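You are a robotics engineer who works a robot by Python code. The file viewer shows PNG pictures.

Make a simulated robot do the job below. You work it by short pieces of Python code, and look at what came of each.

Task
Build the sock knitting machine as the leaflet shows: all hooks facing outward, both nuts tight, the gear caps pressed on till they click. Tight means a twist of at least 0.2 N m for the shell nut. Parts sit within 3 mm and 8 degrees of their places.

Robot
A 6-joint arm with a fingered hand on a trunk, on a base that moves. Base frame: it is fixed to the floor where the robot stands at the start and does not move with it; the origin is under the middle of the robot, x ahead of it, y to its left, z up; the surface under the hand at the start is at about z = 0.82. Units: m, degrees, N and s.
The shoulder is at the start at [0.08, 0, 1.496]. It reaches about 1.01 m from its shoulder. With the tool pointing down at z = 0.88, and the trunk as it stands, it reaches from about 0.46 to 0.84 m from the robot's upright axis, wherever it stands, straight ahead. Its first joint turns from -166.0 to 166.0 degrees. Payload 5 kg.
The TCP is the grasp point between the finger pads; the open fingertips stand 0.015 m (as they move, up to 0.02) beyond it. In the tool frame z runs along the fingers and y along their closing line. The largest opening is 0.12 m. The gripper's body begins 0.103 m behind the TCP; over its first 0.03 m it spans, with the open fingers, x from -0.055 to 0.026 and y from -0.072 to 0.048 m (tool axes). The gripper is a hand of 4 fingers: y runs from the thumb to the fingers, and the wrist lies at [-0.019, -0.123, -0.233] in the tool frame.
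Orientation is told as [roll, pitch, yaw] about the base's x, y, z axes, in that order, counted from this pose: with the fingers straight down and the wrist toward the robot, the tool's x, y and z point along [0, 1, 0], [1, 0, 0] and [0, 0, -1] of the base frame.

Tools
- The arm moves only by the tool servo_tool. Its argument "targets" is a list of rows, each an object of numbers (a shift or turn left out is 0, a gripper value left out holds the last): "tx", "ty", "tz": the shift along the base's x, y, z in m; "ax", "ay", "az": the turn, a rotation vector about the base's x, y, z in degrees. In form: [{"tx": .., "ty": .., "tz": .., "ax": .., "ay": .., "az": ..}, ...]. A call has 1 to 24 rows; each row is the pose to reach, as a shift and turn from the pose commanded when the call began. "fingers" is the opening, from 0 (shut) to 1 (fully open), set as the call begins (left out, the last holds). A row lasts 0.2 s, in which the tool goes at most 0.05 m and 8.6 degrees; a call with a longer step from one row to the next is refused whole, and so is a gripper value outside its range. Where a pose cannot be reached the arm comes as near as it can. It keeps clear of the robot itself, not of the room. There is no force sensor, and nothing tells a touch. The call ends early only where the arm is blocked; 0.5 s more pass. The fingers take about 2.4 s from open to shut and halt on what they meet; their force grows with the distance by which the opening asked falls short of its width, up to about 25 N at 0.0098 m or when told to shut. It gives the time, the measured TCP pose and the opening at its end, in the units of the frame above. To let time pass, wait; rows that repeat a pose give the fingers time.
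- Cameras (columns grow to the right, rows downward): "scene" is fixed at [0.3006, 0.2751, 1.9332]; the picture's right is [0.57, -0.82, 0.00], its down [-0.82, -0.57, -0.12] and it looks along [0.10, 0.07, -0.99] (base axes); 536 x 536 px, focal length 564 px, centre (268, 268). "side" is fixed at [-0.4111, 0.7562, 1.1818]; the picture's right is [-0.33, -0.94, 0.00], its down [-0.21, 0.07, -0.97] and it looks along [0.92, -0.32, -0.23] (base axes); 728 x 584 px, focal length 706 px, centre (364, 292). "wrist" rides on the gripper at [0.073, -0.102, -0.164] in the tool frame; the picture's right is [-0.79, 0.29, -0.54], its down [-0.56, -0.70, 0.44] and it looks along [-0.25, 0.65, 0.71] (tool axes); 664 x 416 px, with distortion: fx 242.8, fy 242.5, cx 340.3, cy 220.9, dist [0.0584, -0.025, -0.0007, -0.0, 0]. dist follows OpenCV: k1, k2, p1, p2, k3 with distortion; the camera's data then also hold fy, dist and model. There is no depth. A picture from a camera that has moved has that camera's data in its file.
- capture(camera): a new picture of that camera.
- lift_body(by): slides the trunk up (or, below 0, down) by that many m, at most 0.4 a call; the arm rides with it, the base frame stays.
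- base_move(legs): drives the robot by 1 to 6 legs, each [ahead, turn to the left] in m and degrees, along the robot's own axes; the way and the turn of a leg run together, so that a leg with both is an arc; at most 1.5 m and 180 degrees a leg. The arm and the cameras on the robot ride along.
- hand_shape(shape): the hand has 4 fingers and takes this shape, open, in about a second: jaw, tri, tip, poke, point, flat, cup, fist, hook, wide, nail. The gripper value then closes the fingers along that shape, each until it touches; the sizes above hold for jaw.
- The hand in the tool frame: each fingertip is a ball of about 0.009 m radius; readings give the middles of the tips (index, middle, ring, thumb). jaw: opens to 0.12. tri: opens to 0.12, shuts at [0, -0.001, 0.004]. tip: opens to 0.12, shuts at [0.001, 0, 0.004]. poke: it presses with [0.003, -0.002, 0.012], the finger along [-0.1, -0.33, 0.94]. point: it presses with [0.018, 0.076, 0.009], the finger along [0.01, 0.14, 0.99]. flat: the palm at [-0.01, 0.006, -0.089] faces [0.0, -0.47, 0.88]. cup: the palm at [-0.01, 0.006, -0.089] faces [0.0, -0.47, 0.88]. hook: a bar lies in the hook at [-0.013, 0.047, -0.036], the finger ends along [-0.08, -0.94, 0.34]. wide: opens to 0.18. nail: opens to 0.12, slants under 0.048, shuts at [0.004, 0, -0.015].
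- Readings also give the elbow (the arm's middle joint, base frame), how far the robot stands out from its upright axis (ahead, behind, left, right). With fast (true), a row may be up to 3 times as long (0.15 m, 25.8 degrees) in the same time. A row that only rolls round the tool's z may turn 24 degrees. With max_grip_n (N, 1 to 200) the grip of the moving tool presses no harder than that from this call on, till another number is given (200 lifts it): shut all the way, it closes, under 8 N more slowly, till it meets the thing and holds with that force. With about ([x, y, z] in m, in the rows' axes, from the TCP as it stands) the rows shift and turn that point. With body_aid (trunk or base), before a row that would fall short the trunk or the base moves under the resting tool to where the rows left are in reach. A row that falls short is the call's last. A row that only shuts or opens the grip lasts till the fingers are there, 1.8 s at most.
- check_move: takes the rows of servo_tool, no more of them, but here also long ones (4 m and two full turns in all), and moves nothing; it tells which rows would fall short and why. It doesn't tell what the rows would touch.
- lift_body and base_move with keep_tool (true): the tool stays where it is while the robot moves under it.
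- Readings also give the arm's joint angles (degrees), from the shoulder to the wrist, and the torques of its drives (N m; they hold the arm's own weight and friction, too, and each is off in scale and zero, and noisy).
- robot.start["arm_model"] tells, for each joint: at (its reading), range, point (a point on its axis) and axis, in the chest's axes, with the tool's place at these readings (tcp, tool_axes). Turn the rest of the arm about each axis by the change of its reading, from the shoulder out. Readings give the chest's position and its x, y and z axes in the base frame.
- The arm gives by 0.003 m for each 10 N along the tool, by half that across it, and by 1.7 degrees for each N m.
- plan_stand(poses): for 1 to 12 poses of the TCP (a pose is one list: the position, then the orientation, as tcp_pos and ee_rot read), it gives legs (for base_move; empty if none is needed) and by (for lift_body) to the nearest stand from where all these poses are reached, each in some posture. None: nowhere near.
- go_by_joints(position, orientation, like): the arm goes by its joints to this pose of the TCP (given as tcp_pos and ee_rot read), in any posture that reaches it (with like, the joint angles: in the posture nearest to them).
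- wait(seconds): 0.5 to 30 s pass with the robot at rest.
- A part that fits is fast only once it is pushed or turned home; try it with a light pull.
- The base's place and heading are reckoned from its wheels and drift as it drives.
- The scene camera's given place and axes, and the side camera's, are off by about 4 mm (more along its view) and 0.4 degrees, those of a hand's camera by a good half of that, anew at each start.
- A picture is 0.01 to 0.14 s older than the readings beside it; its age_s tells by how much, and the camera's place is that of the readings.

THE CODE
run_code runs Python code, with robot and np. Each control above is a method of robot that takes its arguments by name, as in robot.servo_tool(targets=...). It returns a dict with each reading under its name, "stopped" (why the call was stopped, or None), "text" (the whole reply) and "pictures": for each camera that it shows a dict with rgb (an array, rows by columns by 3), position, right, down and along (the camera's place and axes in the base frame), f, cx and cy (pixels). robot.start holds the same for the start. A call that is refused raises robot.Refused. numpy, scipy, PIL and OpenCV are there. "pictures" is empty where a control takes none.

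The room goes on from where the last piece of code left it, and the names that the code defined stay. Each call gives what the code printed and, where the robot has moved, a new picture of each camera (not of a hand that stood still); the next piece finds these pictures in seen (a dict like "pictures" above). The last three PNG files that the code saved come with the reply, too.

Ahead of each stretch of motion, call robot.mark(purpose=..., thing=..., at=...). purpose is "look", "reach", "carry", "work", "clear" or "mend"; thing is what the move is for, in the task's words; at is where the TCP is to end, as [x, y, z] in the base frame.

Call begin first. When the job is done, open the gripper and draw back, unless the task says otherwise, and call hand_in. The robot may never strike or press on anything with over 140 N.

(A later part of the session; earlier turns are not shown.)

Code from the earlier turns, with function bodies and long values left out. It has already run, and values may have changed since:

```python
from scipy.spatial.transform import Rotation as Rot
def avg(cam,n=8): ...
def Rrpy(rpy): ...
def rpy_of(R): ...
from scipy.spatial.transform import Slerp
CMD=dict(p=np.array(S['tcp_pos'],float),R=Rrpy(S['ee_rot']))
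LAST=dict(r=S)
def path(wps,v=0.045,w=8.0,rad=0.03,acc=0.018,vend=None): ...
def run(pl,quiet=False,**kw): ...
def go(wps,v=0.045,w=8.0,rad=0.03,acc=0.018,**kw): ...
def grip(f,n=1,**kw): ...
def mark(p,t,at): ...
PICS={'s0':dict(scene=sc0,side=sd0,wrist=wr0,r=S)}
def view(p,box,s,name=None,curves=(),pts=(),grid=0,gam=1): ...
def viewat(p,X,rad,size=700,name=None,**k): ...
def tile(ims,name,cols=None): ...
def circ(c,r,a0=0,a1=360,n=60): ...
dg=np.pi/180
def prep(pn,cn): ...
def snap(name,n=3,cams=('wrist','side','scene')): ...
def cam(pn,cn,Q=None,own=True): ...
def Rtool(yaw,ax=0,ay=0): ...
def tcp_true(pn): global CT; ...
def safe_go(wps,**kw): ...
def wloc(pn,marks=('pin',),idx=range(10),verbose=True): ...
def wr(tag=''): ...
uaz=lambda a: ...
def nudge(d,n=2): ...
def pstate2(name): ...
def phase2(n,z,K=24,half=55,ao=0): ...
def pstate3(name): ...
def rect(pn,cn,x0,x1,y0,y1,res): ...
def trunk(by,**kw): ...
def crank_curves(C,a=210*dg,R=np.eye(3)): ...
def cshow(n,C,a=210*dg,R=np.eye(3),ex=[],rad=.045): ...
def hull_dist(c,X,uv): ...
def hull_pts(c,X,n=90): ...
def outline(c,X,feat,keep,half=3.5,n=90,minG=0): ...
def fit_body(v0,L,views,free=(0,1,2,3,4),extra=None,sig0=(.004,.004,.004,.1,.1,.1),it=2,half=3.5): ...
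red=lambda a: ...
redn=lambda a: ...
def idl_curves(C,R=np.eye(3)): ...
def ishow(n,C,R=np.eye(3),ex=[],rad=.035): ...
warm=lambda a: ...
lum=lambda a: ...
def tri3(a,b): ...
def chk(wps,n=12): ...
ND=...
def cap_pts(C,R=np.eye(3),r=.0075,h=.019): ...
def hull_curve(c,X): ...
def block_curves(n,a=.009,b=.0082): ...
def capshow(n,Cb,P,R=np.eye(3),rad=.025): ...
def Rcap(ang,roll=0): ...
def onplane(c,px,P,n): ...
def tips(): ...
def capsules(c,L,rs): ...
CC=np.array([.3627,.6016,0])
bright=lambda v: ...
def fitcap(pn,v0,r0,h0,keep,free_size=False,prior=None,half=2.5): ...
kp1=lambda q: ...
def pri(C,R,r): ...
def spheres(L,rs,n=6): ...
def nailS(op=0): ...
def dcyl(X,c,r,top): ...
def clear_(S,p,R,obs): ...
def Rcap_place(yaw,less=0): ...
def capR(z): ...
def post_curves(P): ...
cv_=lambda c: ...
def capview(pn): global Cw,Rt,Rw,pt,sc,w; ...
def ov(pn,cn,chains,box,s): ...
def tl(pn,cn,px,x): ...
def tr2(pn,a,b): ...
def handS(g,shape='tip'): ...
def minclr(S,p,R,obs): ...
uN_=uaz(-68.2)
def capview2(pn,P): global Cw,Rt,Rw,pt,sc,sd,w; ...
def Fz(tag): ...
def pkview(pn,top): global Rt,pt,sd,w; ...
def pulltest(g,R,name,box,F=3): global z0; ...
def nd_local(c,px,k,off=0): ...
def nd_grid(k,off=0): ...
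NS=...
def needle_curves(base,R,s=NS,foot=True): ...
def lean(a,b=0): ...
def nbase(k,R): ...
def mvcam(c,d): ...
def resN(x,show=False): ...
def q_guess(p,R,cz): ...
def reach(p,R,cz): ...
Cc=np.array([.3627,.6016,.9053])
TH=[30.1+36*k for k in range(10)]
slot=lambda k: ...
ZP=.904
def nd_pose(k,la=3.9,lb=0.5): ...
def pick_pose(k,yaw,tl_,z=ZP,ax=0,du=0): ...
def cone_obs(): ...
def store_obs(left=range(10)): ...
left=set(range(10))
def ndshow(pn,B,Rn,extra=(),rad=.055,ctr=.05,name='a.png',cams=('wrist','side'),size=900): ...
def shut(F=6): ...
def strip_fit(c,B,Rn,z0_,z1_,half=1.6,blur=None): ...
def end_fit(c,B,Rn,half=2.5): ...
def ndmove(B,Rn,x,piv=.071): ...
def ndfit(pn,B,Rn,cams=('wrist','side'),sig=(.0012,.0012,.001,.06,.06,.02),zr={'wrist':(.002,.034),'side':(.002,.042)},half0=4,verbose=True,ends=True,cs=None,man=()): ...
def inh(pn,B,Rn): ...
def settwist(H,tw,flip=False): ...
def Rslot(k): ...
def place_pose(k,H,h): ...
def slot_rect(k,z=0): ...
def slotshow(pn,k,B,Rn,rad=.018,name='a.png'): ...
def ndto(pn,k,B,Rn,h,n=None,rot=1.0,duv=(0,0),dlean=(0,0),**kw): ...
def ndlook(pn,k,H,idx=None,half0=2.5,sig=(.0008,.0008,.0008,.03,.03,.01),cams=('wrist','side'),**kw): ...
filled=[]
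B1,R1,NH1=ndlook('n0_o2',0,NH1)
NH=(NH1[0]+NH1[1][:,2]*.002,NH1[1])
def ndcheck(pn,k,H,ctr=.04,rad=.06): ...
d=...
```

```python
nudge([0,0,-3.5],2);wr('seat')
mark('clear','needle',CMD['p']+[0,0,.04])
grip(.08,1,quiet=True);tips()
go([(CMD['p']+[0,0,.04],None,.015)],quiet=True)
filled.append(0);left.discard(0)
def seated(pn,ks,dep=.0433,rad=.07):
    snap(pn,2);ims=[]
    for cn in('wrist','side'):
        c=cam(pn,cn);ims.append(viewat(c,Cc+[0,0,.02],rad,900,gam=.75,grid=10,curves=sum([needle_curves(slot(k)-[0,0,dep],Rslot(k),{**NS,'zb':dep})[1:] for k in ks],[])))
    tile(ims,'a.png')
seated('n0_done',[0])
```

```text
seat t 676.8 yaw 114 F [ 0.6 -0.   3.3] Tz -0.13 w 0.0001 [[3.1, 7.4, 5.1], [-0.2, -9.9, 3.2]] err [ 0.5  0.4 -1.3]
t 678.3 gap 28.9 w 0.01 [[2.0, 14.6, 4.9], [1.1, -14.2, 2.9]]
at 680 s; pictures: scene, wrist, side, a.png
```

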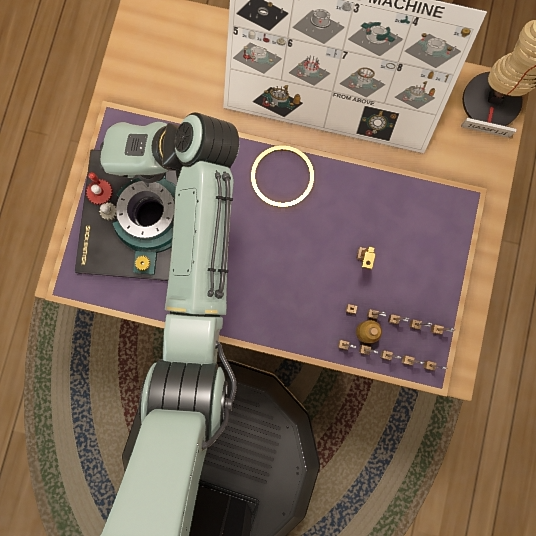

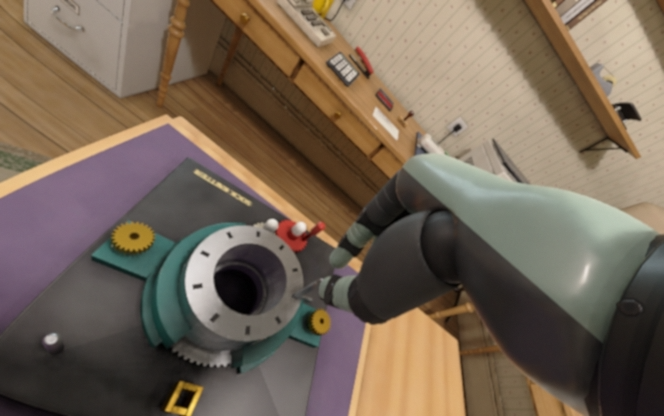

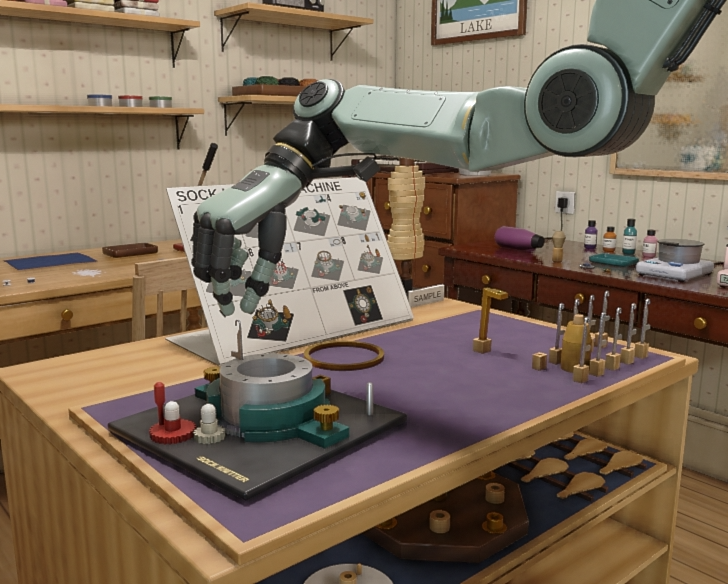

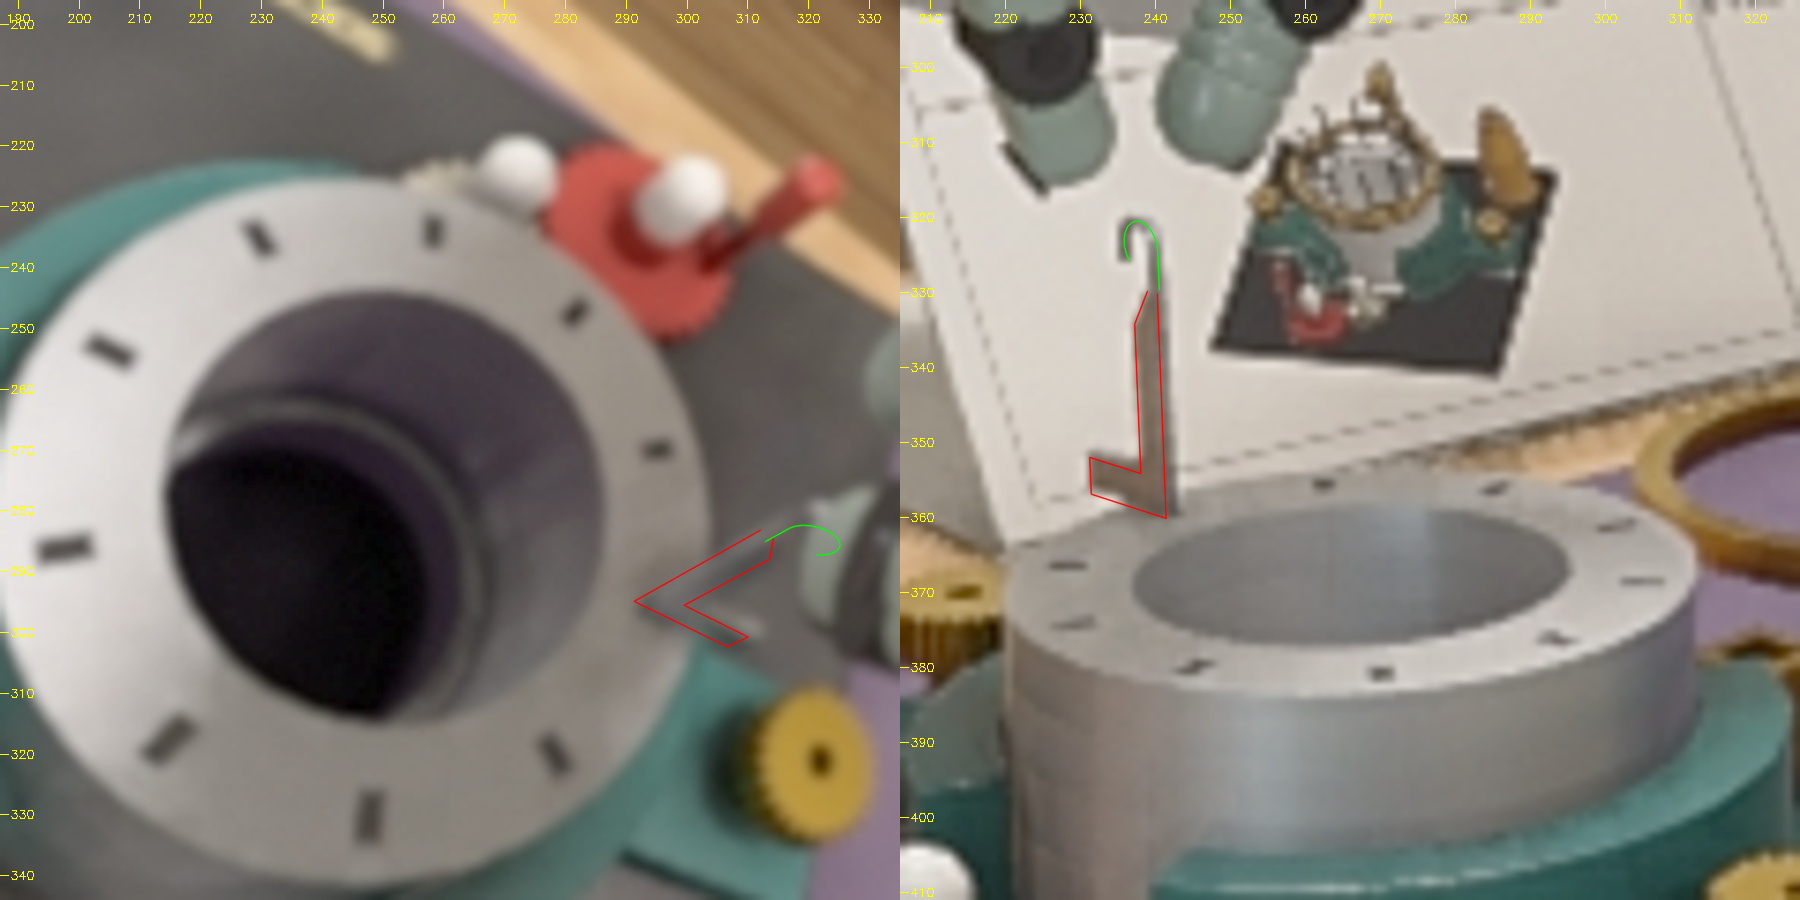

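```python
snap('st1',1,('wrist','side','scene'));PICS['st1']['side']=avg('side',4);PICS['st1']['scene']=avg('scene',4)
sd=cam('st1','side');sc=cam('st1','scene');cc=np.array([.4194,.129,0])
cone_cv=[circ(cc+[0,0,z],r) for z,r in((.833,.0225),(.873,.0205),(.902,.015),(.902,.007),(.914,.007))]
hk=[needle_curves(*nd_pose(k))[2] for k in sorted(left)]
tile([view(sd,(548,285,658,385),9,gam=.7,grid=10,curves=hk+cone_cv)],'a.png')
tile([view(sc,(335,295,460,375),14,gam=.7,grid=10,curves=hk+cone_cv[2:])],'b.png')
w=cam('n0_l','wrist');view(w,(235,295,425,416),9,'c.png',gam=.7,grid=10,curves=[needle_curves(*nd_pose(k))[2] for k in sorted(left)]+cone_cv);
```

```text
at 680 s; pictures: a.png, b.png, c.png
```

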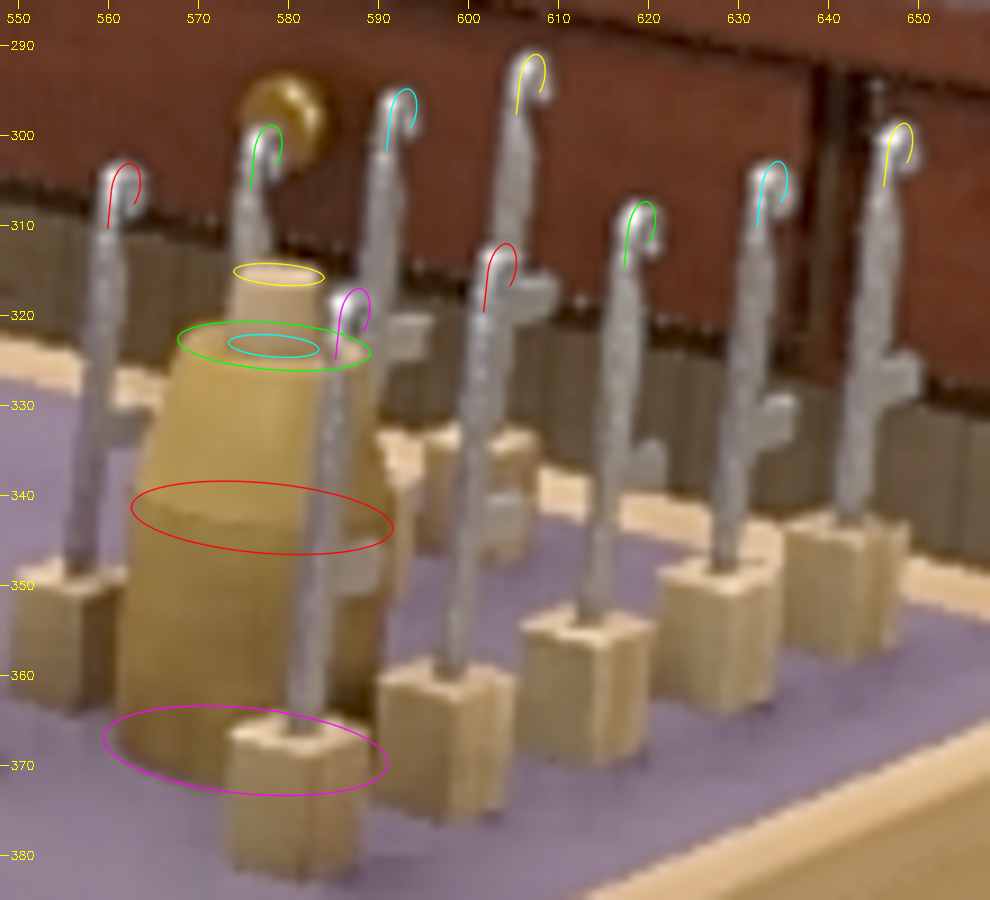

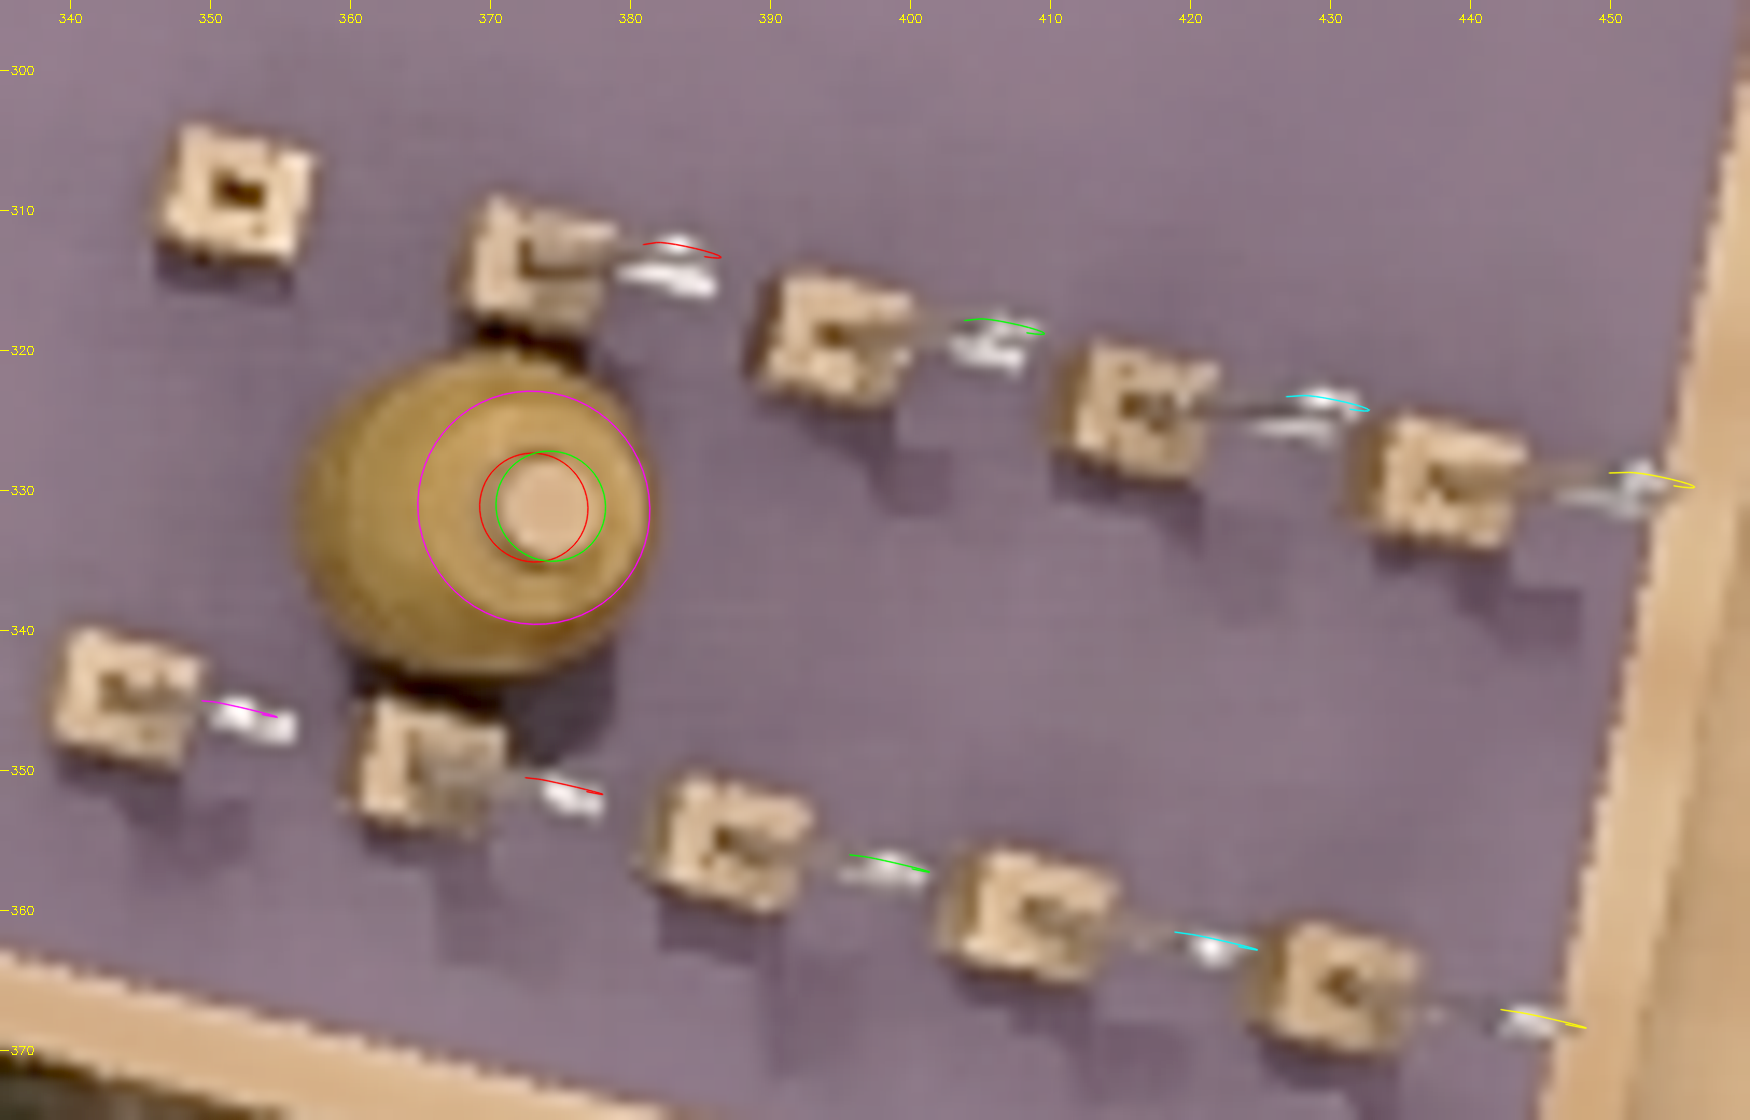

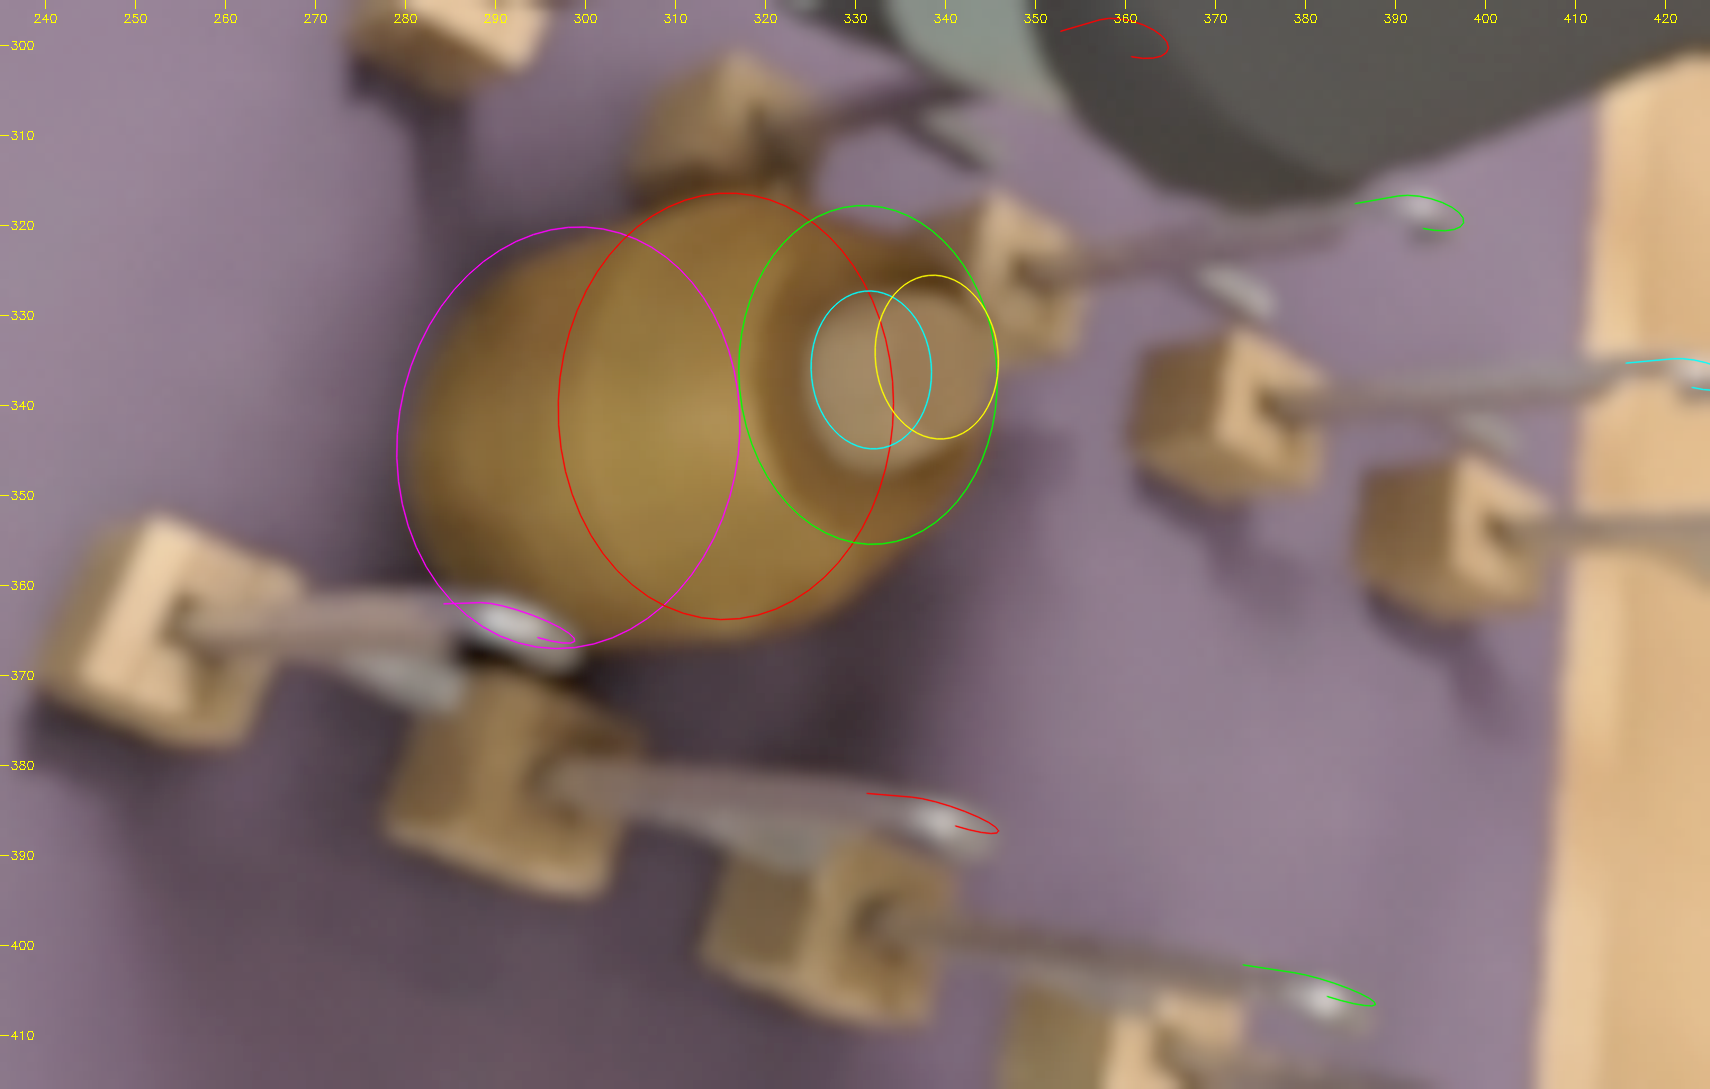

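```python
def nd_pose(k,la=3.3,lb=0.1):
    R=lean(la,lb);return ND[k]+uN_*.0006-R[:,2]*.022,R
def cone_obs(): return dict(cone=((.4194,.129),.021,.878),cone2=((.4194,.129),.0147,.902),core=((.4194,.129),.007,.914))
def cyl_obs():
    o=dict(cyl=(CC,.054,.9053),handle=((.357,.722),.005,.9035))
    for k in filled: o['s%d'%k]=(slot(k),.003,.951);o['h%d'%k]=(slot(k)+uaz(TH[k])*.003,.004,.955)
    return o
def goto_pick(k,yaw,tl_,z=ZP,ax=-4,du=0,f=.13,off=(-.001,.001,.0003),via=(),name=None,hover=.045):
    global PK_
    p,R=pick_pose(k,yaw,tl_,z,ax,du);tg=p+np.array(off);PK_=(k,p,R);mark('reach','needle',tg)
    wps=list(via)+[(tg+[0,0,hover],R),(tg,R,.013)];pl=path(wps,rad=.025);ob={**store_obs(left-{k}),**cyl_obs()}
    cl=[minclr(handS(19+f*120),p_,R_,ob) for p_,R_ in pl];print(len(pl),'rows; least clearance',min(cl,key=lambda x:x[1]),'at end',cl[-1])
    safe_go(wps,rad=.025,fingers=f,max_grip_n=20);tips()
    name=name or 'n%d_pre'%k;snap(name,3,('wrist','side'));prep(name,'wrist');B,Rn=nd_pose(k)
    pt,Rt=tcp_true(name);print('read-target in tool axes',np.round((pt-p)@R*1e3,1));ndshow(name,B,Rn,extra=block_curves(ND[k],.0085,.00715)[:1],ctr=.055,rad=.05)
goto_pick(6,18,0,z=.9112,ax=-5,du=-.001,f=.08,via=[((.40,.56,1.0),Rtool(100,-5,0))])
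```

```text
18 rows; least clearance ('core', 3) at end ('core', 3)
t 683.5 tcp [0.3855, 0.1114, 0.9161] [0.2, -4.6, 17.6] err mm [-2.2 -0.4 -0. ] deg [ 0.07  0.44 -0.38] w 0.0094 stop None
   q [49.1, -10.5, 0.0, 104.7, 33.0, -67.9, -54.6] tq [-0.28, 7.15, 1.0, 10.98, 1.17, 0.69, 0.17] chest [-0.079, 0.186, 1.5591]
t 683.5 gap 28.0 w 0.0094 [[1.9, 13.7, 5.2], [1.1, -14.2, 2.9]]
read-target in tool axes [ 1.6 -2.1  0.1]
at 683 s; pictures: scene, wrist, side, a.png
```

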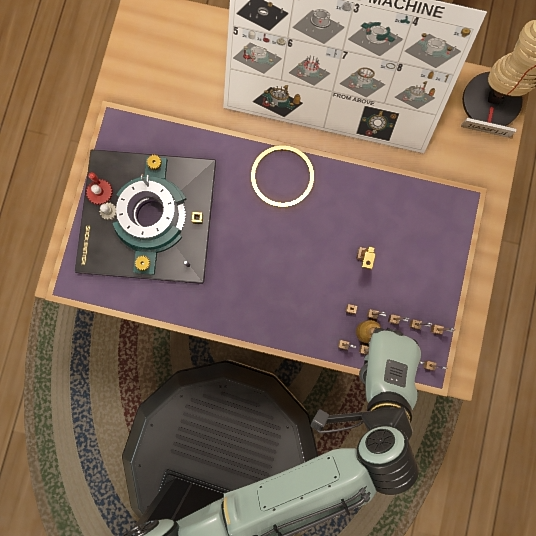

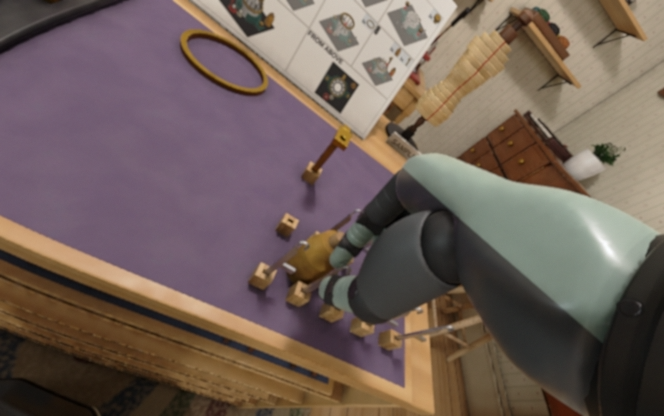

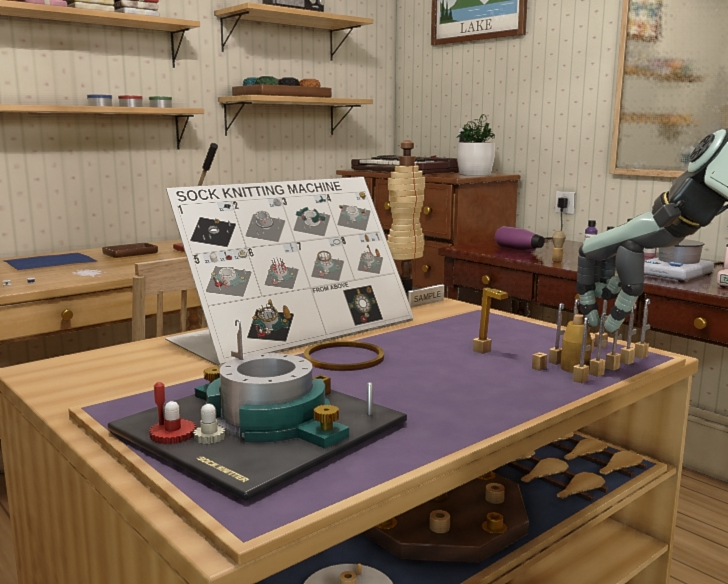

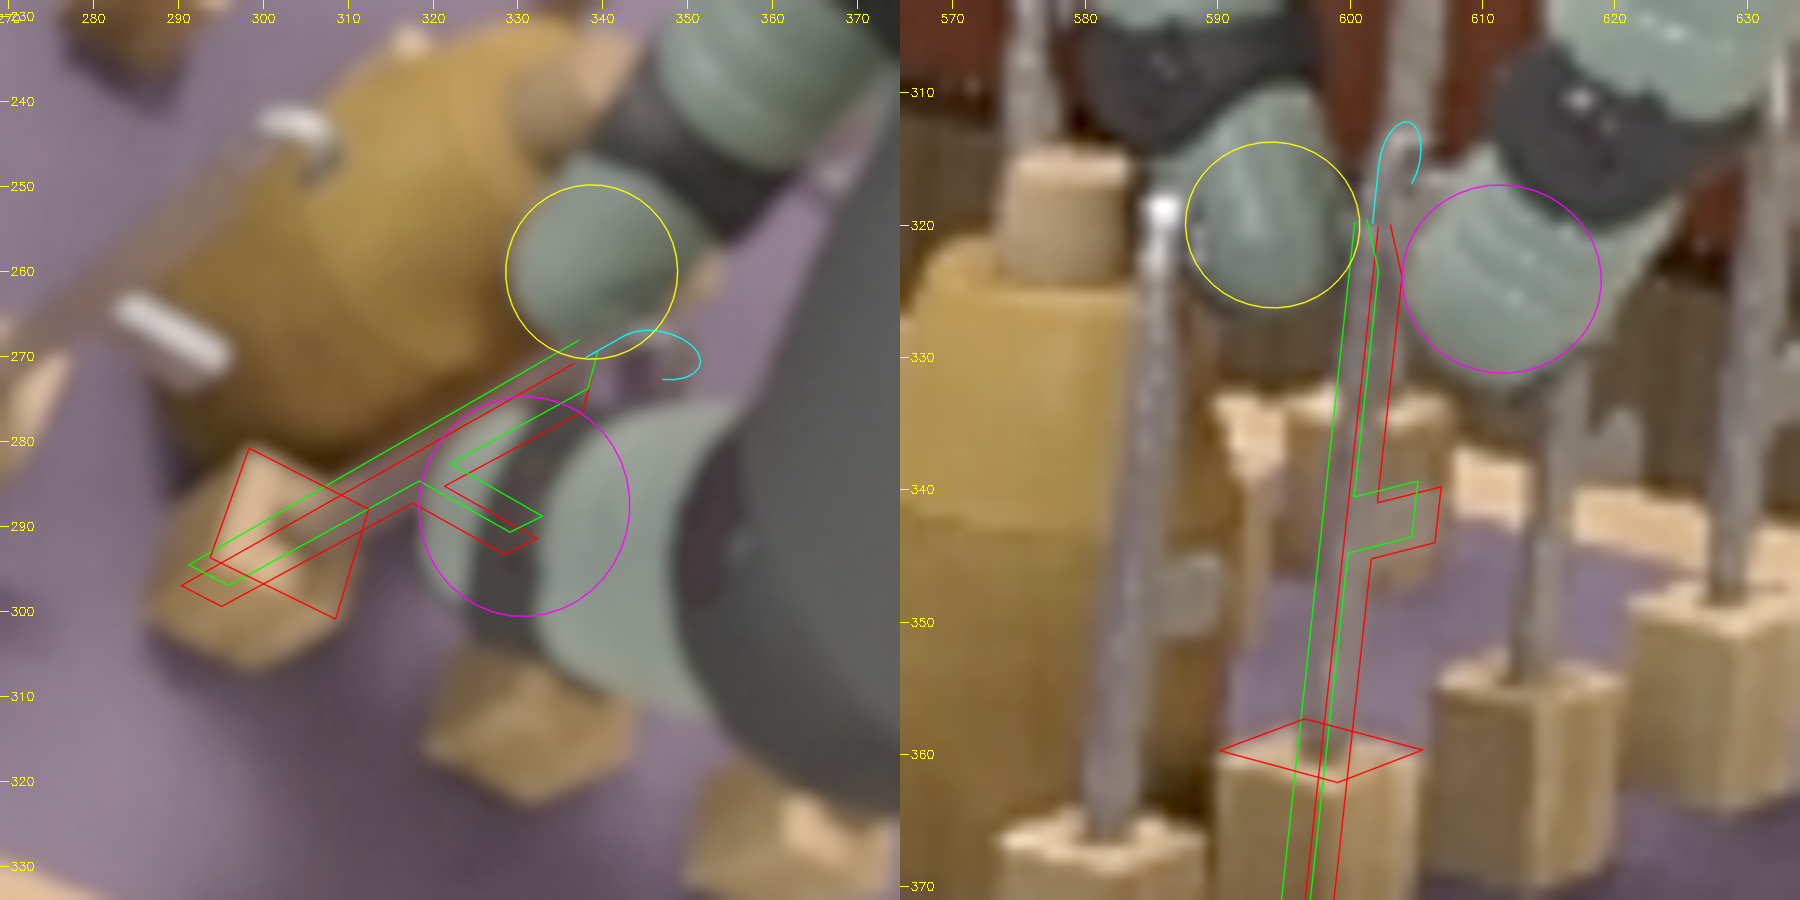

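```python
def take(k,dtool=(0,0,0),lift=.03,F=6,show=True):
    global NH
    if np.any(dtool): run([(CMD['p']+CMD['R']@np.array(dtool)*1e-3,CMD['R'])],quiet=True)
    shut(F);B,Rn=nd_pose(k);p0_,R0_=np.array(LAST['r']['tcp_pos']),Rrpy(LAST['r']['ee_rot'])
    mark('carry','needle',CMD['p']+Rn[:,2]*lift)
    go([(CMD['p']+Rn[:,2]*lift,None,.009)],quiet=True);tips()
    pn='n%d_l'%k;snap(pn,4,('wrist','side'));prep(pn,'wrist');pt,Rt=tcp_true(pn);H=((B-PK_[1])@PK_[2],PK_[2].T@Rn)
    B1,R1=ndfit(pn,pt+Rt@H[0],Rt@H[1],ends=False);NH=inh(pn,B1,R1);ndshow(pn,B1,R1)
take(6,(-1.4,1.2,0))
```

```text
t 684.8 gap 18.8 w 0.0 [[3.0, 7.3, 5.2], [0.6, -11.3, 3.4]]
t 686.1 gap 17.6 w 0.0 [[3.0, 7.3, 5.2], [0.3, -9.9, 2.8]]
fit [0.4 0.3 0. ] [ 3.1 -2.7 -0. ] [('w', 6, -0.1), ('w', 14, 0.4), ('w', 22, -0.7), ('w', 30, -0.1), ('s', 6, -0.4), ('s', 14, 0.1), ('s', 22, 1.7), ('s', 38, -0.1)] []
in hand: foot [ 1.7 -2.8 82.9] axis [-0.013  0.035 -0.999] hook [-0.998  0.064  0.015]
at 686 s; pictures: scene, wrist, side, a.png
```

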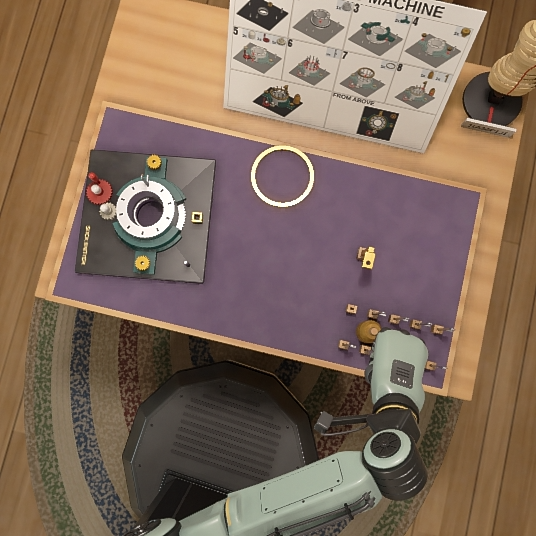

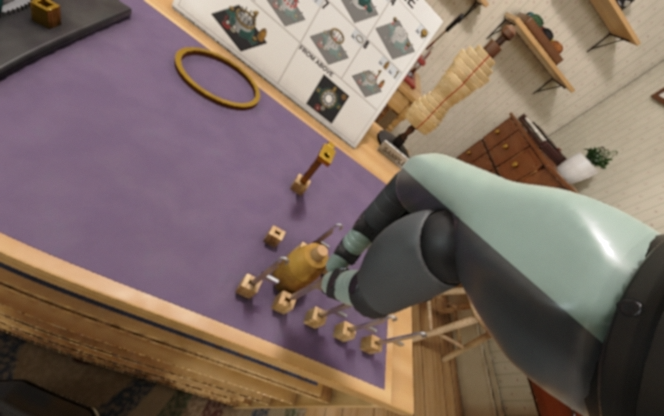

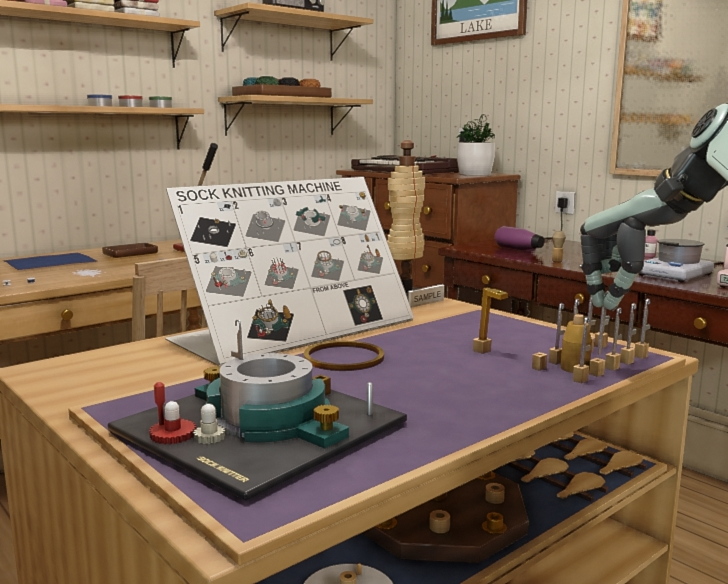

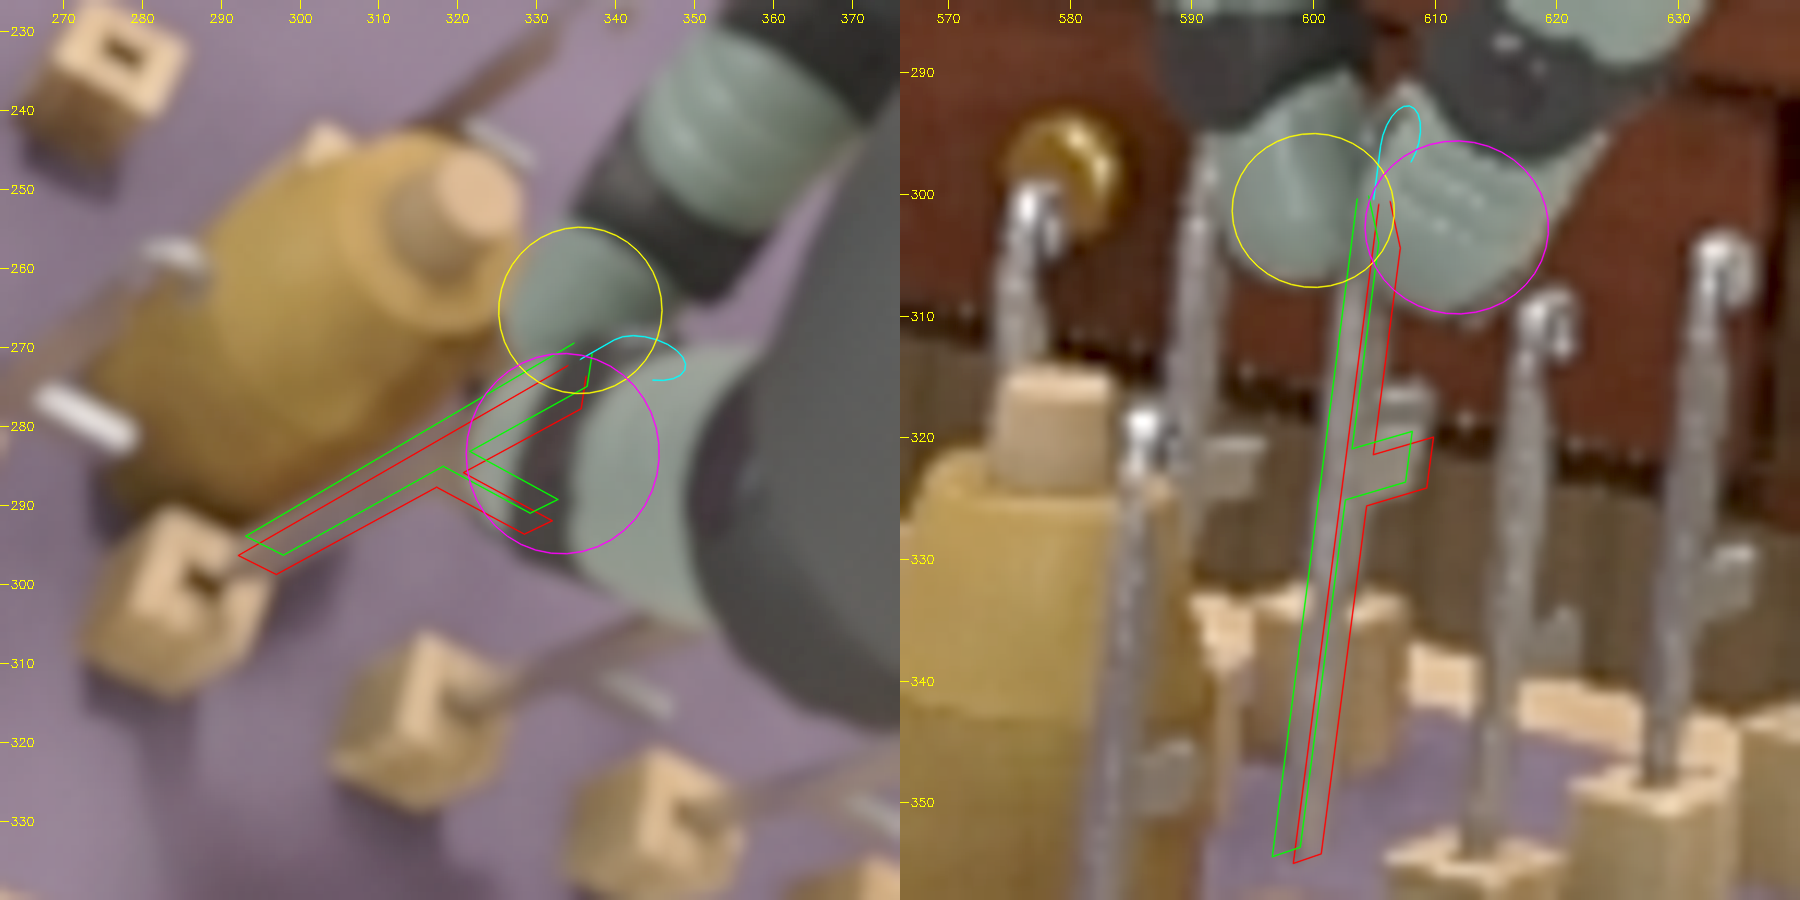

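```python
def natural(H,roll=.10,piv=None,tw=6,flip=False):
    z=H[1][:,2].copy();L=(np.array([.0015,-.0013,.0045])-H[0])@z;G=H[0]+z*L
    if piv is not None: z[0]=piv
    z[1]=roll;z/=np.linalg.norm(z);return settwist((G-z*L,np.c_[H[1][:,0],H[1][:,1],z]),tw,flip)
def carry(k,H,via,h=.007,off=(.0007,.001,.0005),high=.028,w=8):
    p,R=place_pose(k,H,h);tg=p+np.array(off);print('place rpy',np.round(rpy_of(R),1),np.round(reach(tg+[0,0,high],R,1.558)[::2],2))
    mark('carry','needle',tg);wps=list(via)+[(tg+[0,0,high],R),(tg,R,.012)];pl=path(wps,rad=.025,w=w)
    ob={**store_obs(left-{PK_[0]}),**cyl_obs()};S=np.vstack([handS(20),[np.r_[H[0]+H[1][:,2]*z,.003] for z in np.arange(.003,.07,.006)],[np.r_[H[0]+H[1]@[.014,0,.046],.003]]])
    cl=[minclr(S,p_,R_,ob) for p_,R_ in pl];print(len(pl),'rows',sorted(cl[1:-2],key=lambda x:x[1])[:3])
    safe_go(wps,rad=.025,w=w)
NH=natural(NH,piv=-.045)
carry(6,NH,[(CMD['p']+[0,0,.078],None,.03)])
left.discard(6)
B1,R1,NH1=ndlook('n6_o',6,NH,half0=4,sig=(.001,.001,.001,.06,.06,.01));ndshow('n6_o',B1,R1,name='b.png')
```

```text
place rpy [ -2.6  -5.7 -29.6] [7.85 0.56]
17 rows [('hk5', 16), ('cone2', 18), ('hk5', 27)]
17 would fall short: row 6, 7, 8, 9, 10, 11, 12, 13, 14, 15, 16, 17 (row 6: the arm would meet the robot's body; short by 0.023 m and 2.0 degrees; another posture of the arm reaches the last pose; with body_aid the robot looks for a place from which the rows are in reach)
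fingertips at the last pose, as now bent (base frame): [[0.352, 0.558, 0.99], [0.332, 0.558, 1.064], [0.317, 0.541, 1.073], [0.336, 0.564, 0.991]]
Traceback (most recent call last):
  File "code269", line 12, in <module>
    carry(6,NH,[(CMD['p']+[0,0,.078],None,.03)])
    ~~~~~^^^^^^^^^^^^^^^^^^^^^^^^^^^^^^^^^^^^^^^
  File "code269", line 10, in carry
    safe_go(wps,rad=.025,w=w)
    ~~~~~~~^^^^^^^^^^^^^^^^^^
  File "code53", line 8, in safe_go
    if 'every row' not in t: print(len(pl),t);raise RuntimeError('out of reach')
                                              ^^^^^^^^^^^^^^^^^^^^^^^^^^^^^^^^^^
RuntimeError: out of reach
at 686 s; pictures: scene, wrist, side
```

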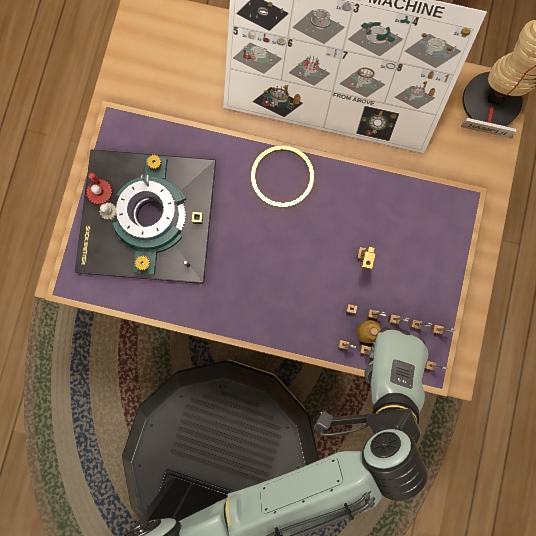

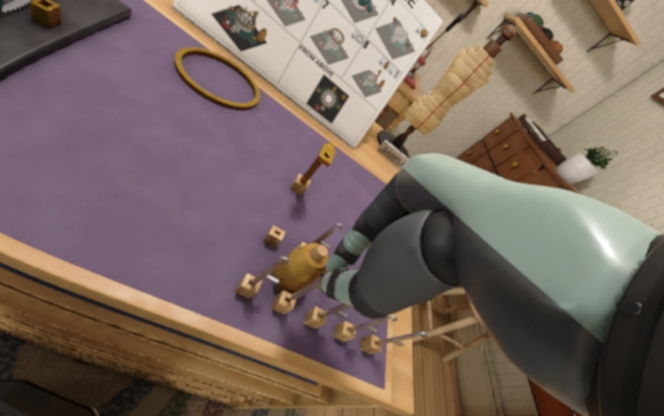

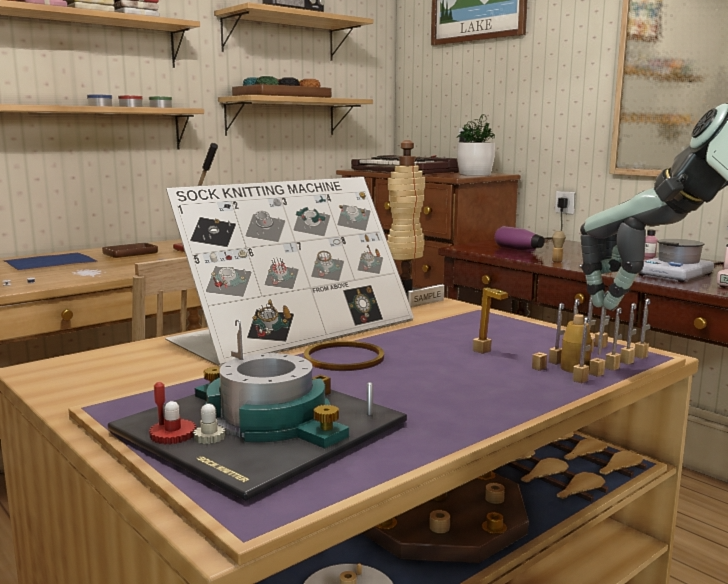

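```python
carry(6,NH,[(CMD['p']+[0,0,.078],None,.03),((.44,.27,1.025),Rtool(-2,-5,-1))])
left.discard(6)
B1,R1,NH1=ndlook('n6_o',6,NH,half0=4,sig=(.001,.001,.001,.06,.06,.01));ndshow('n6_o',B1,R1,name='b.png')
```

```text
place rpy [ -2.6  -5.7 -29.6] [7.85 0.56]
17 rows [('cone2', 18), ('hk5', 25), ('hk5', 28)]
t 690.1 tcp [0.3446, 0.56, 0.9951] [-2.4, -5.6, -30.0] err mm [ 0.5 -0.4 -0.7] deg [ 0.21  0.01 -0.36] w 0.0 stop None
   q [-45.0, 12.7, 0.0, 91.7, -44.0, -103.9, 80.3] tq [0.0, 15.35, 0.93, 9.79, -1.47, 0.16, 0.17] chest [-0.0791, 0.187, 1.5578]
true-cmd [-0.6 -0.4  0.2] t 690.1 gap 17.6 w 0.0 [[3.0, 7.3, 5.2], [0.3, -9.9, 2.8]]
fit [-0.3 -0.7  0.1] [2.4 0.1 0. ] [('w', 6, 1.7), ('w', 14, -0.7), ('w', 30, -0.8), ('s', 14, -1.6), ('s', 22, 1.6), ('s', 30, 0.7), ('s', 38, -0.0)] [('w', -0.5), ('s', 0.2)]
in hand: foot [ 4.8 -5.5 82.5] axis [-0.05   0.058 -0.997] hook [-0.993  0.099  0.056]
foot-slot (u,v,z) [-1.42  2.03  7.82] lean u,v [ 0.3 -2.3] twist -0.2
at 690 s; pictures: scene, wrist, side, a.png, b.png
```

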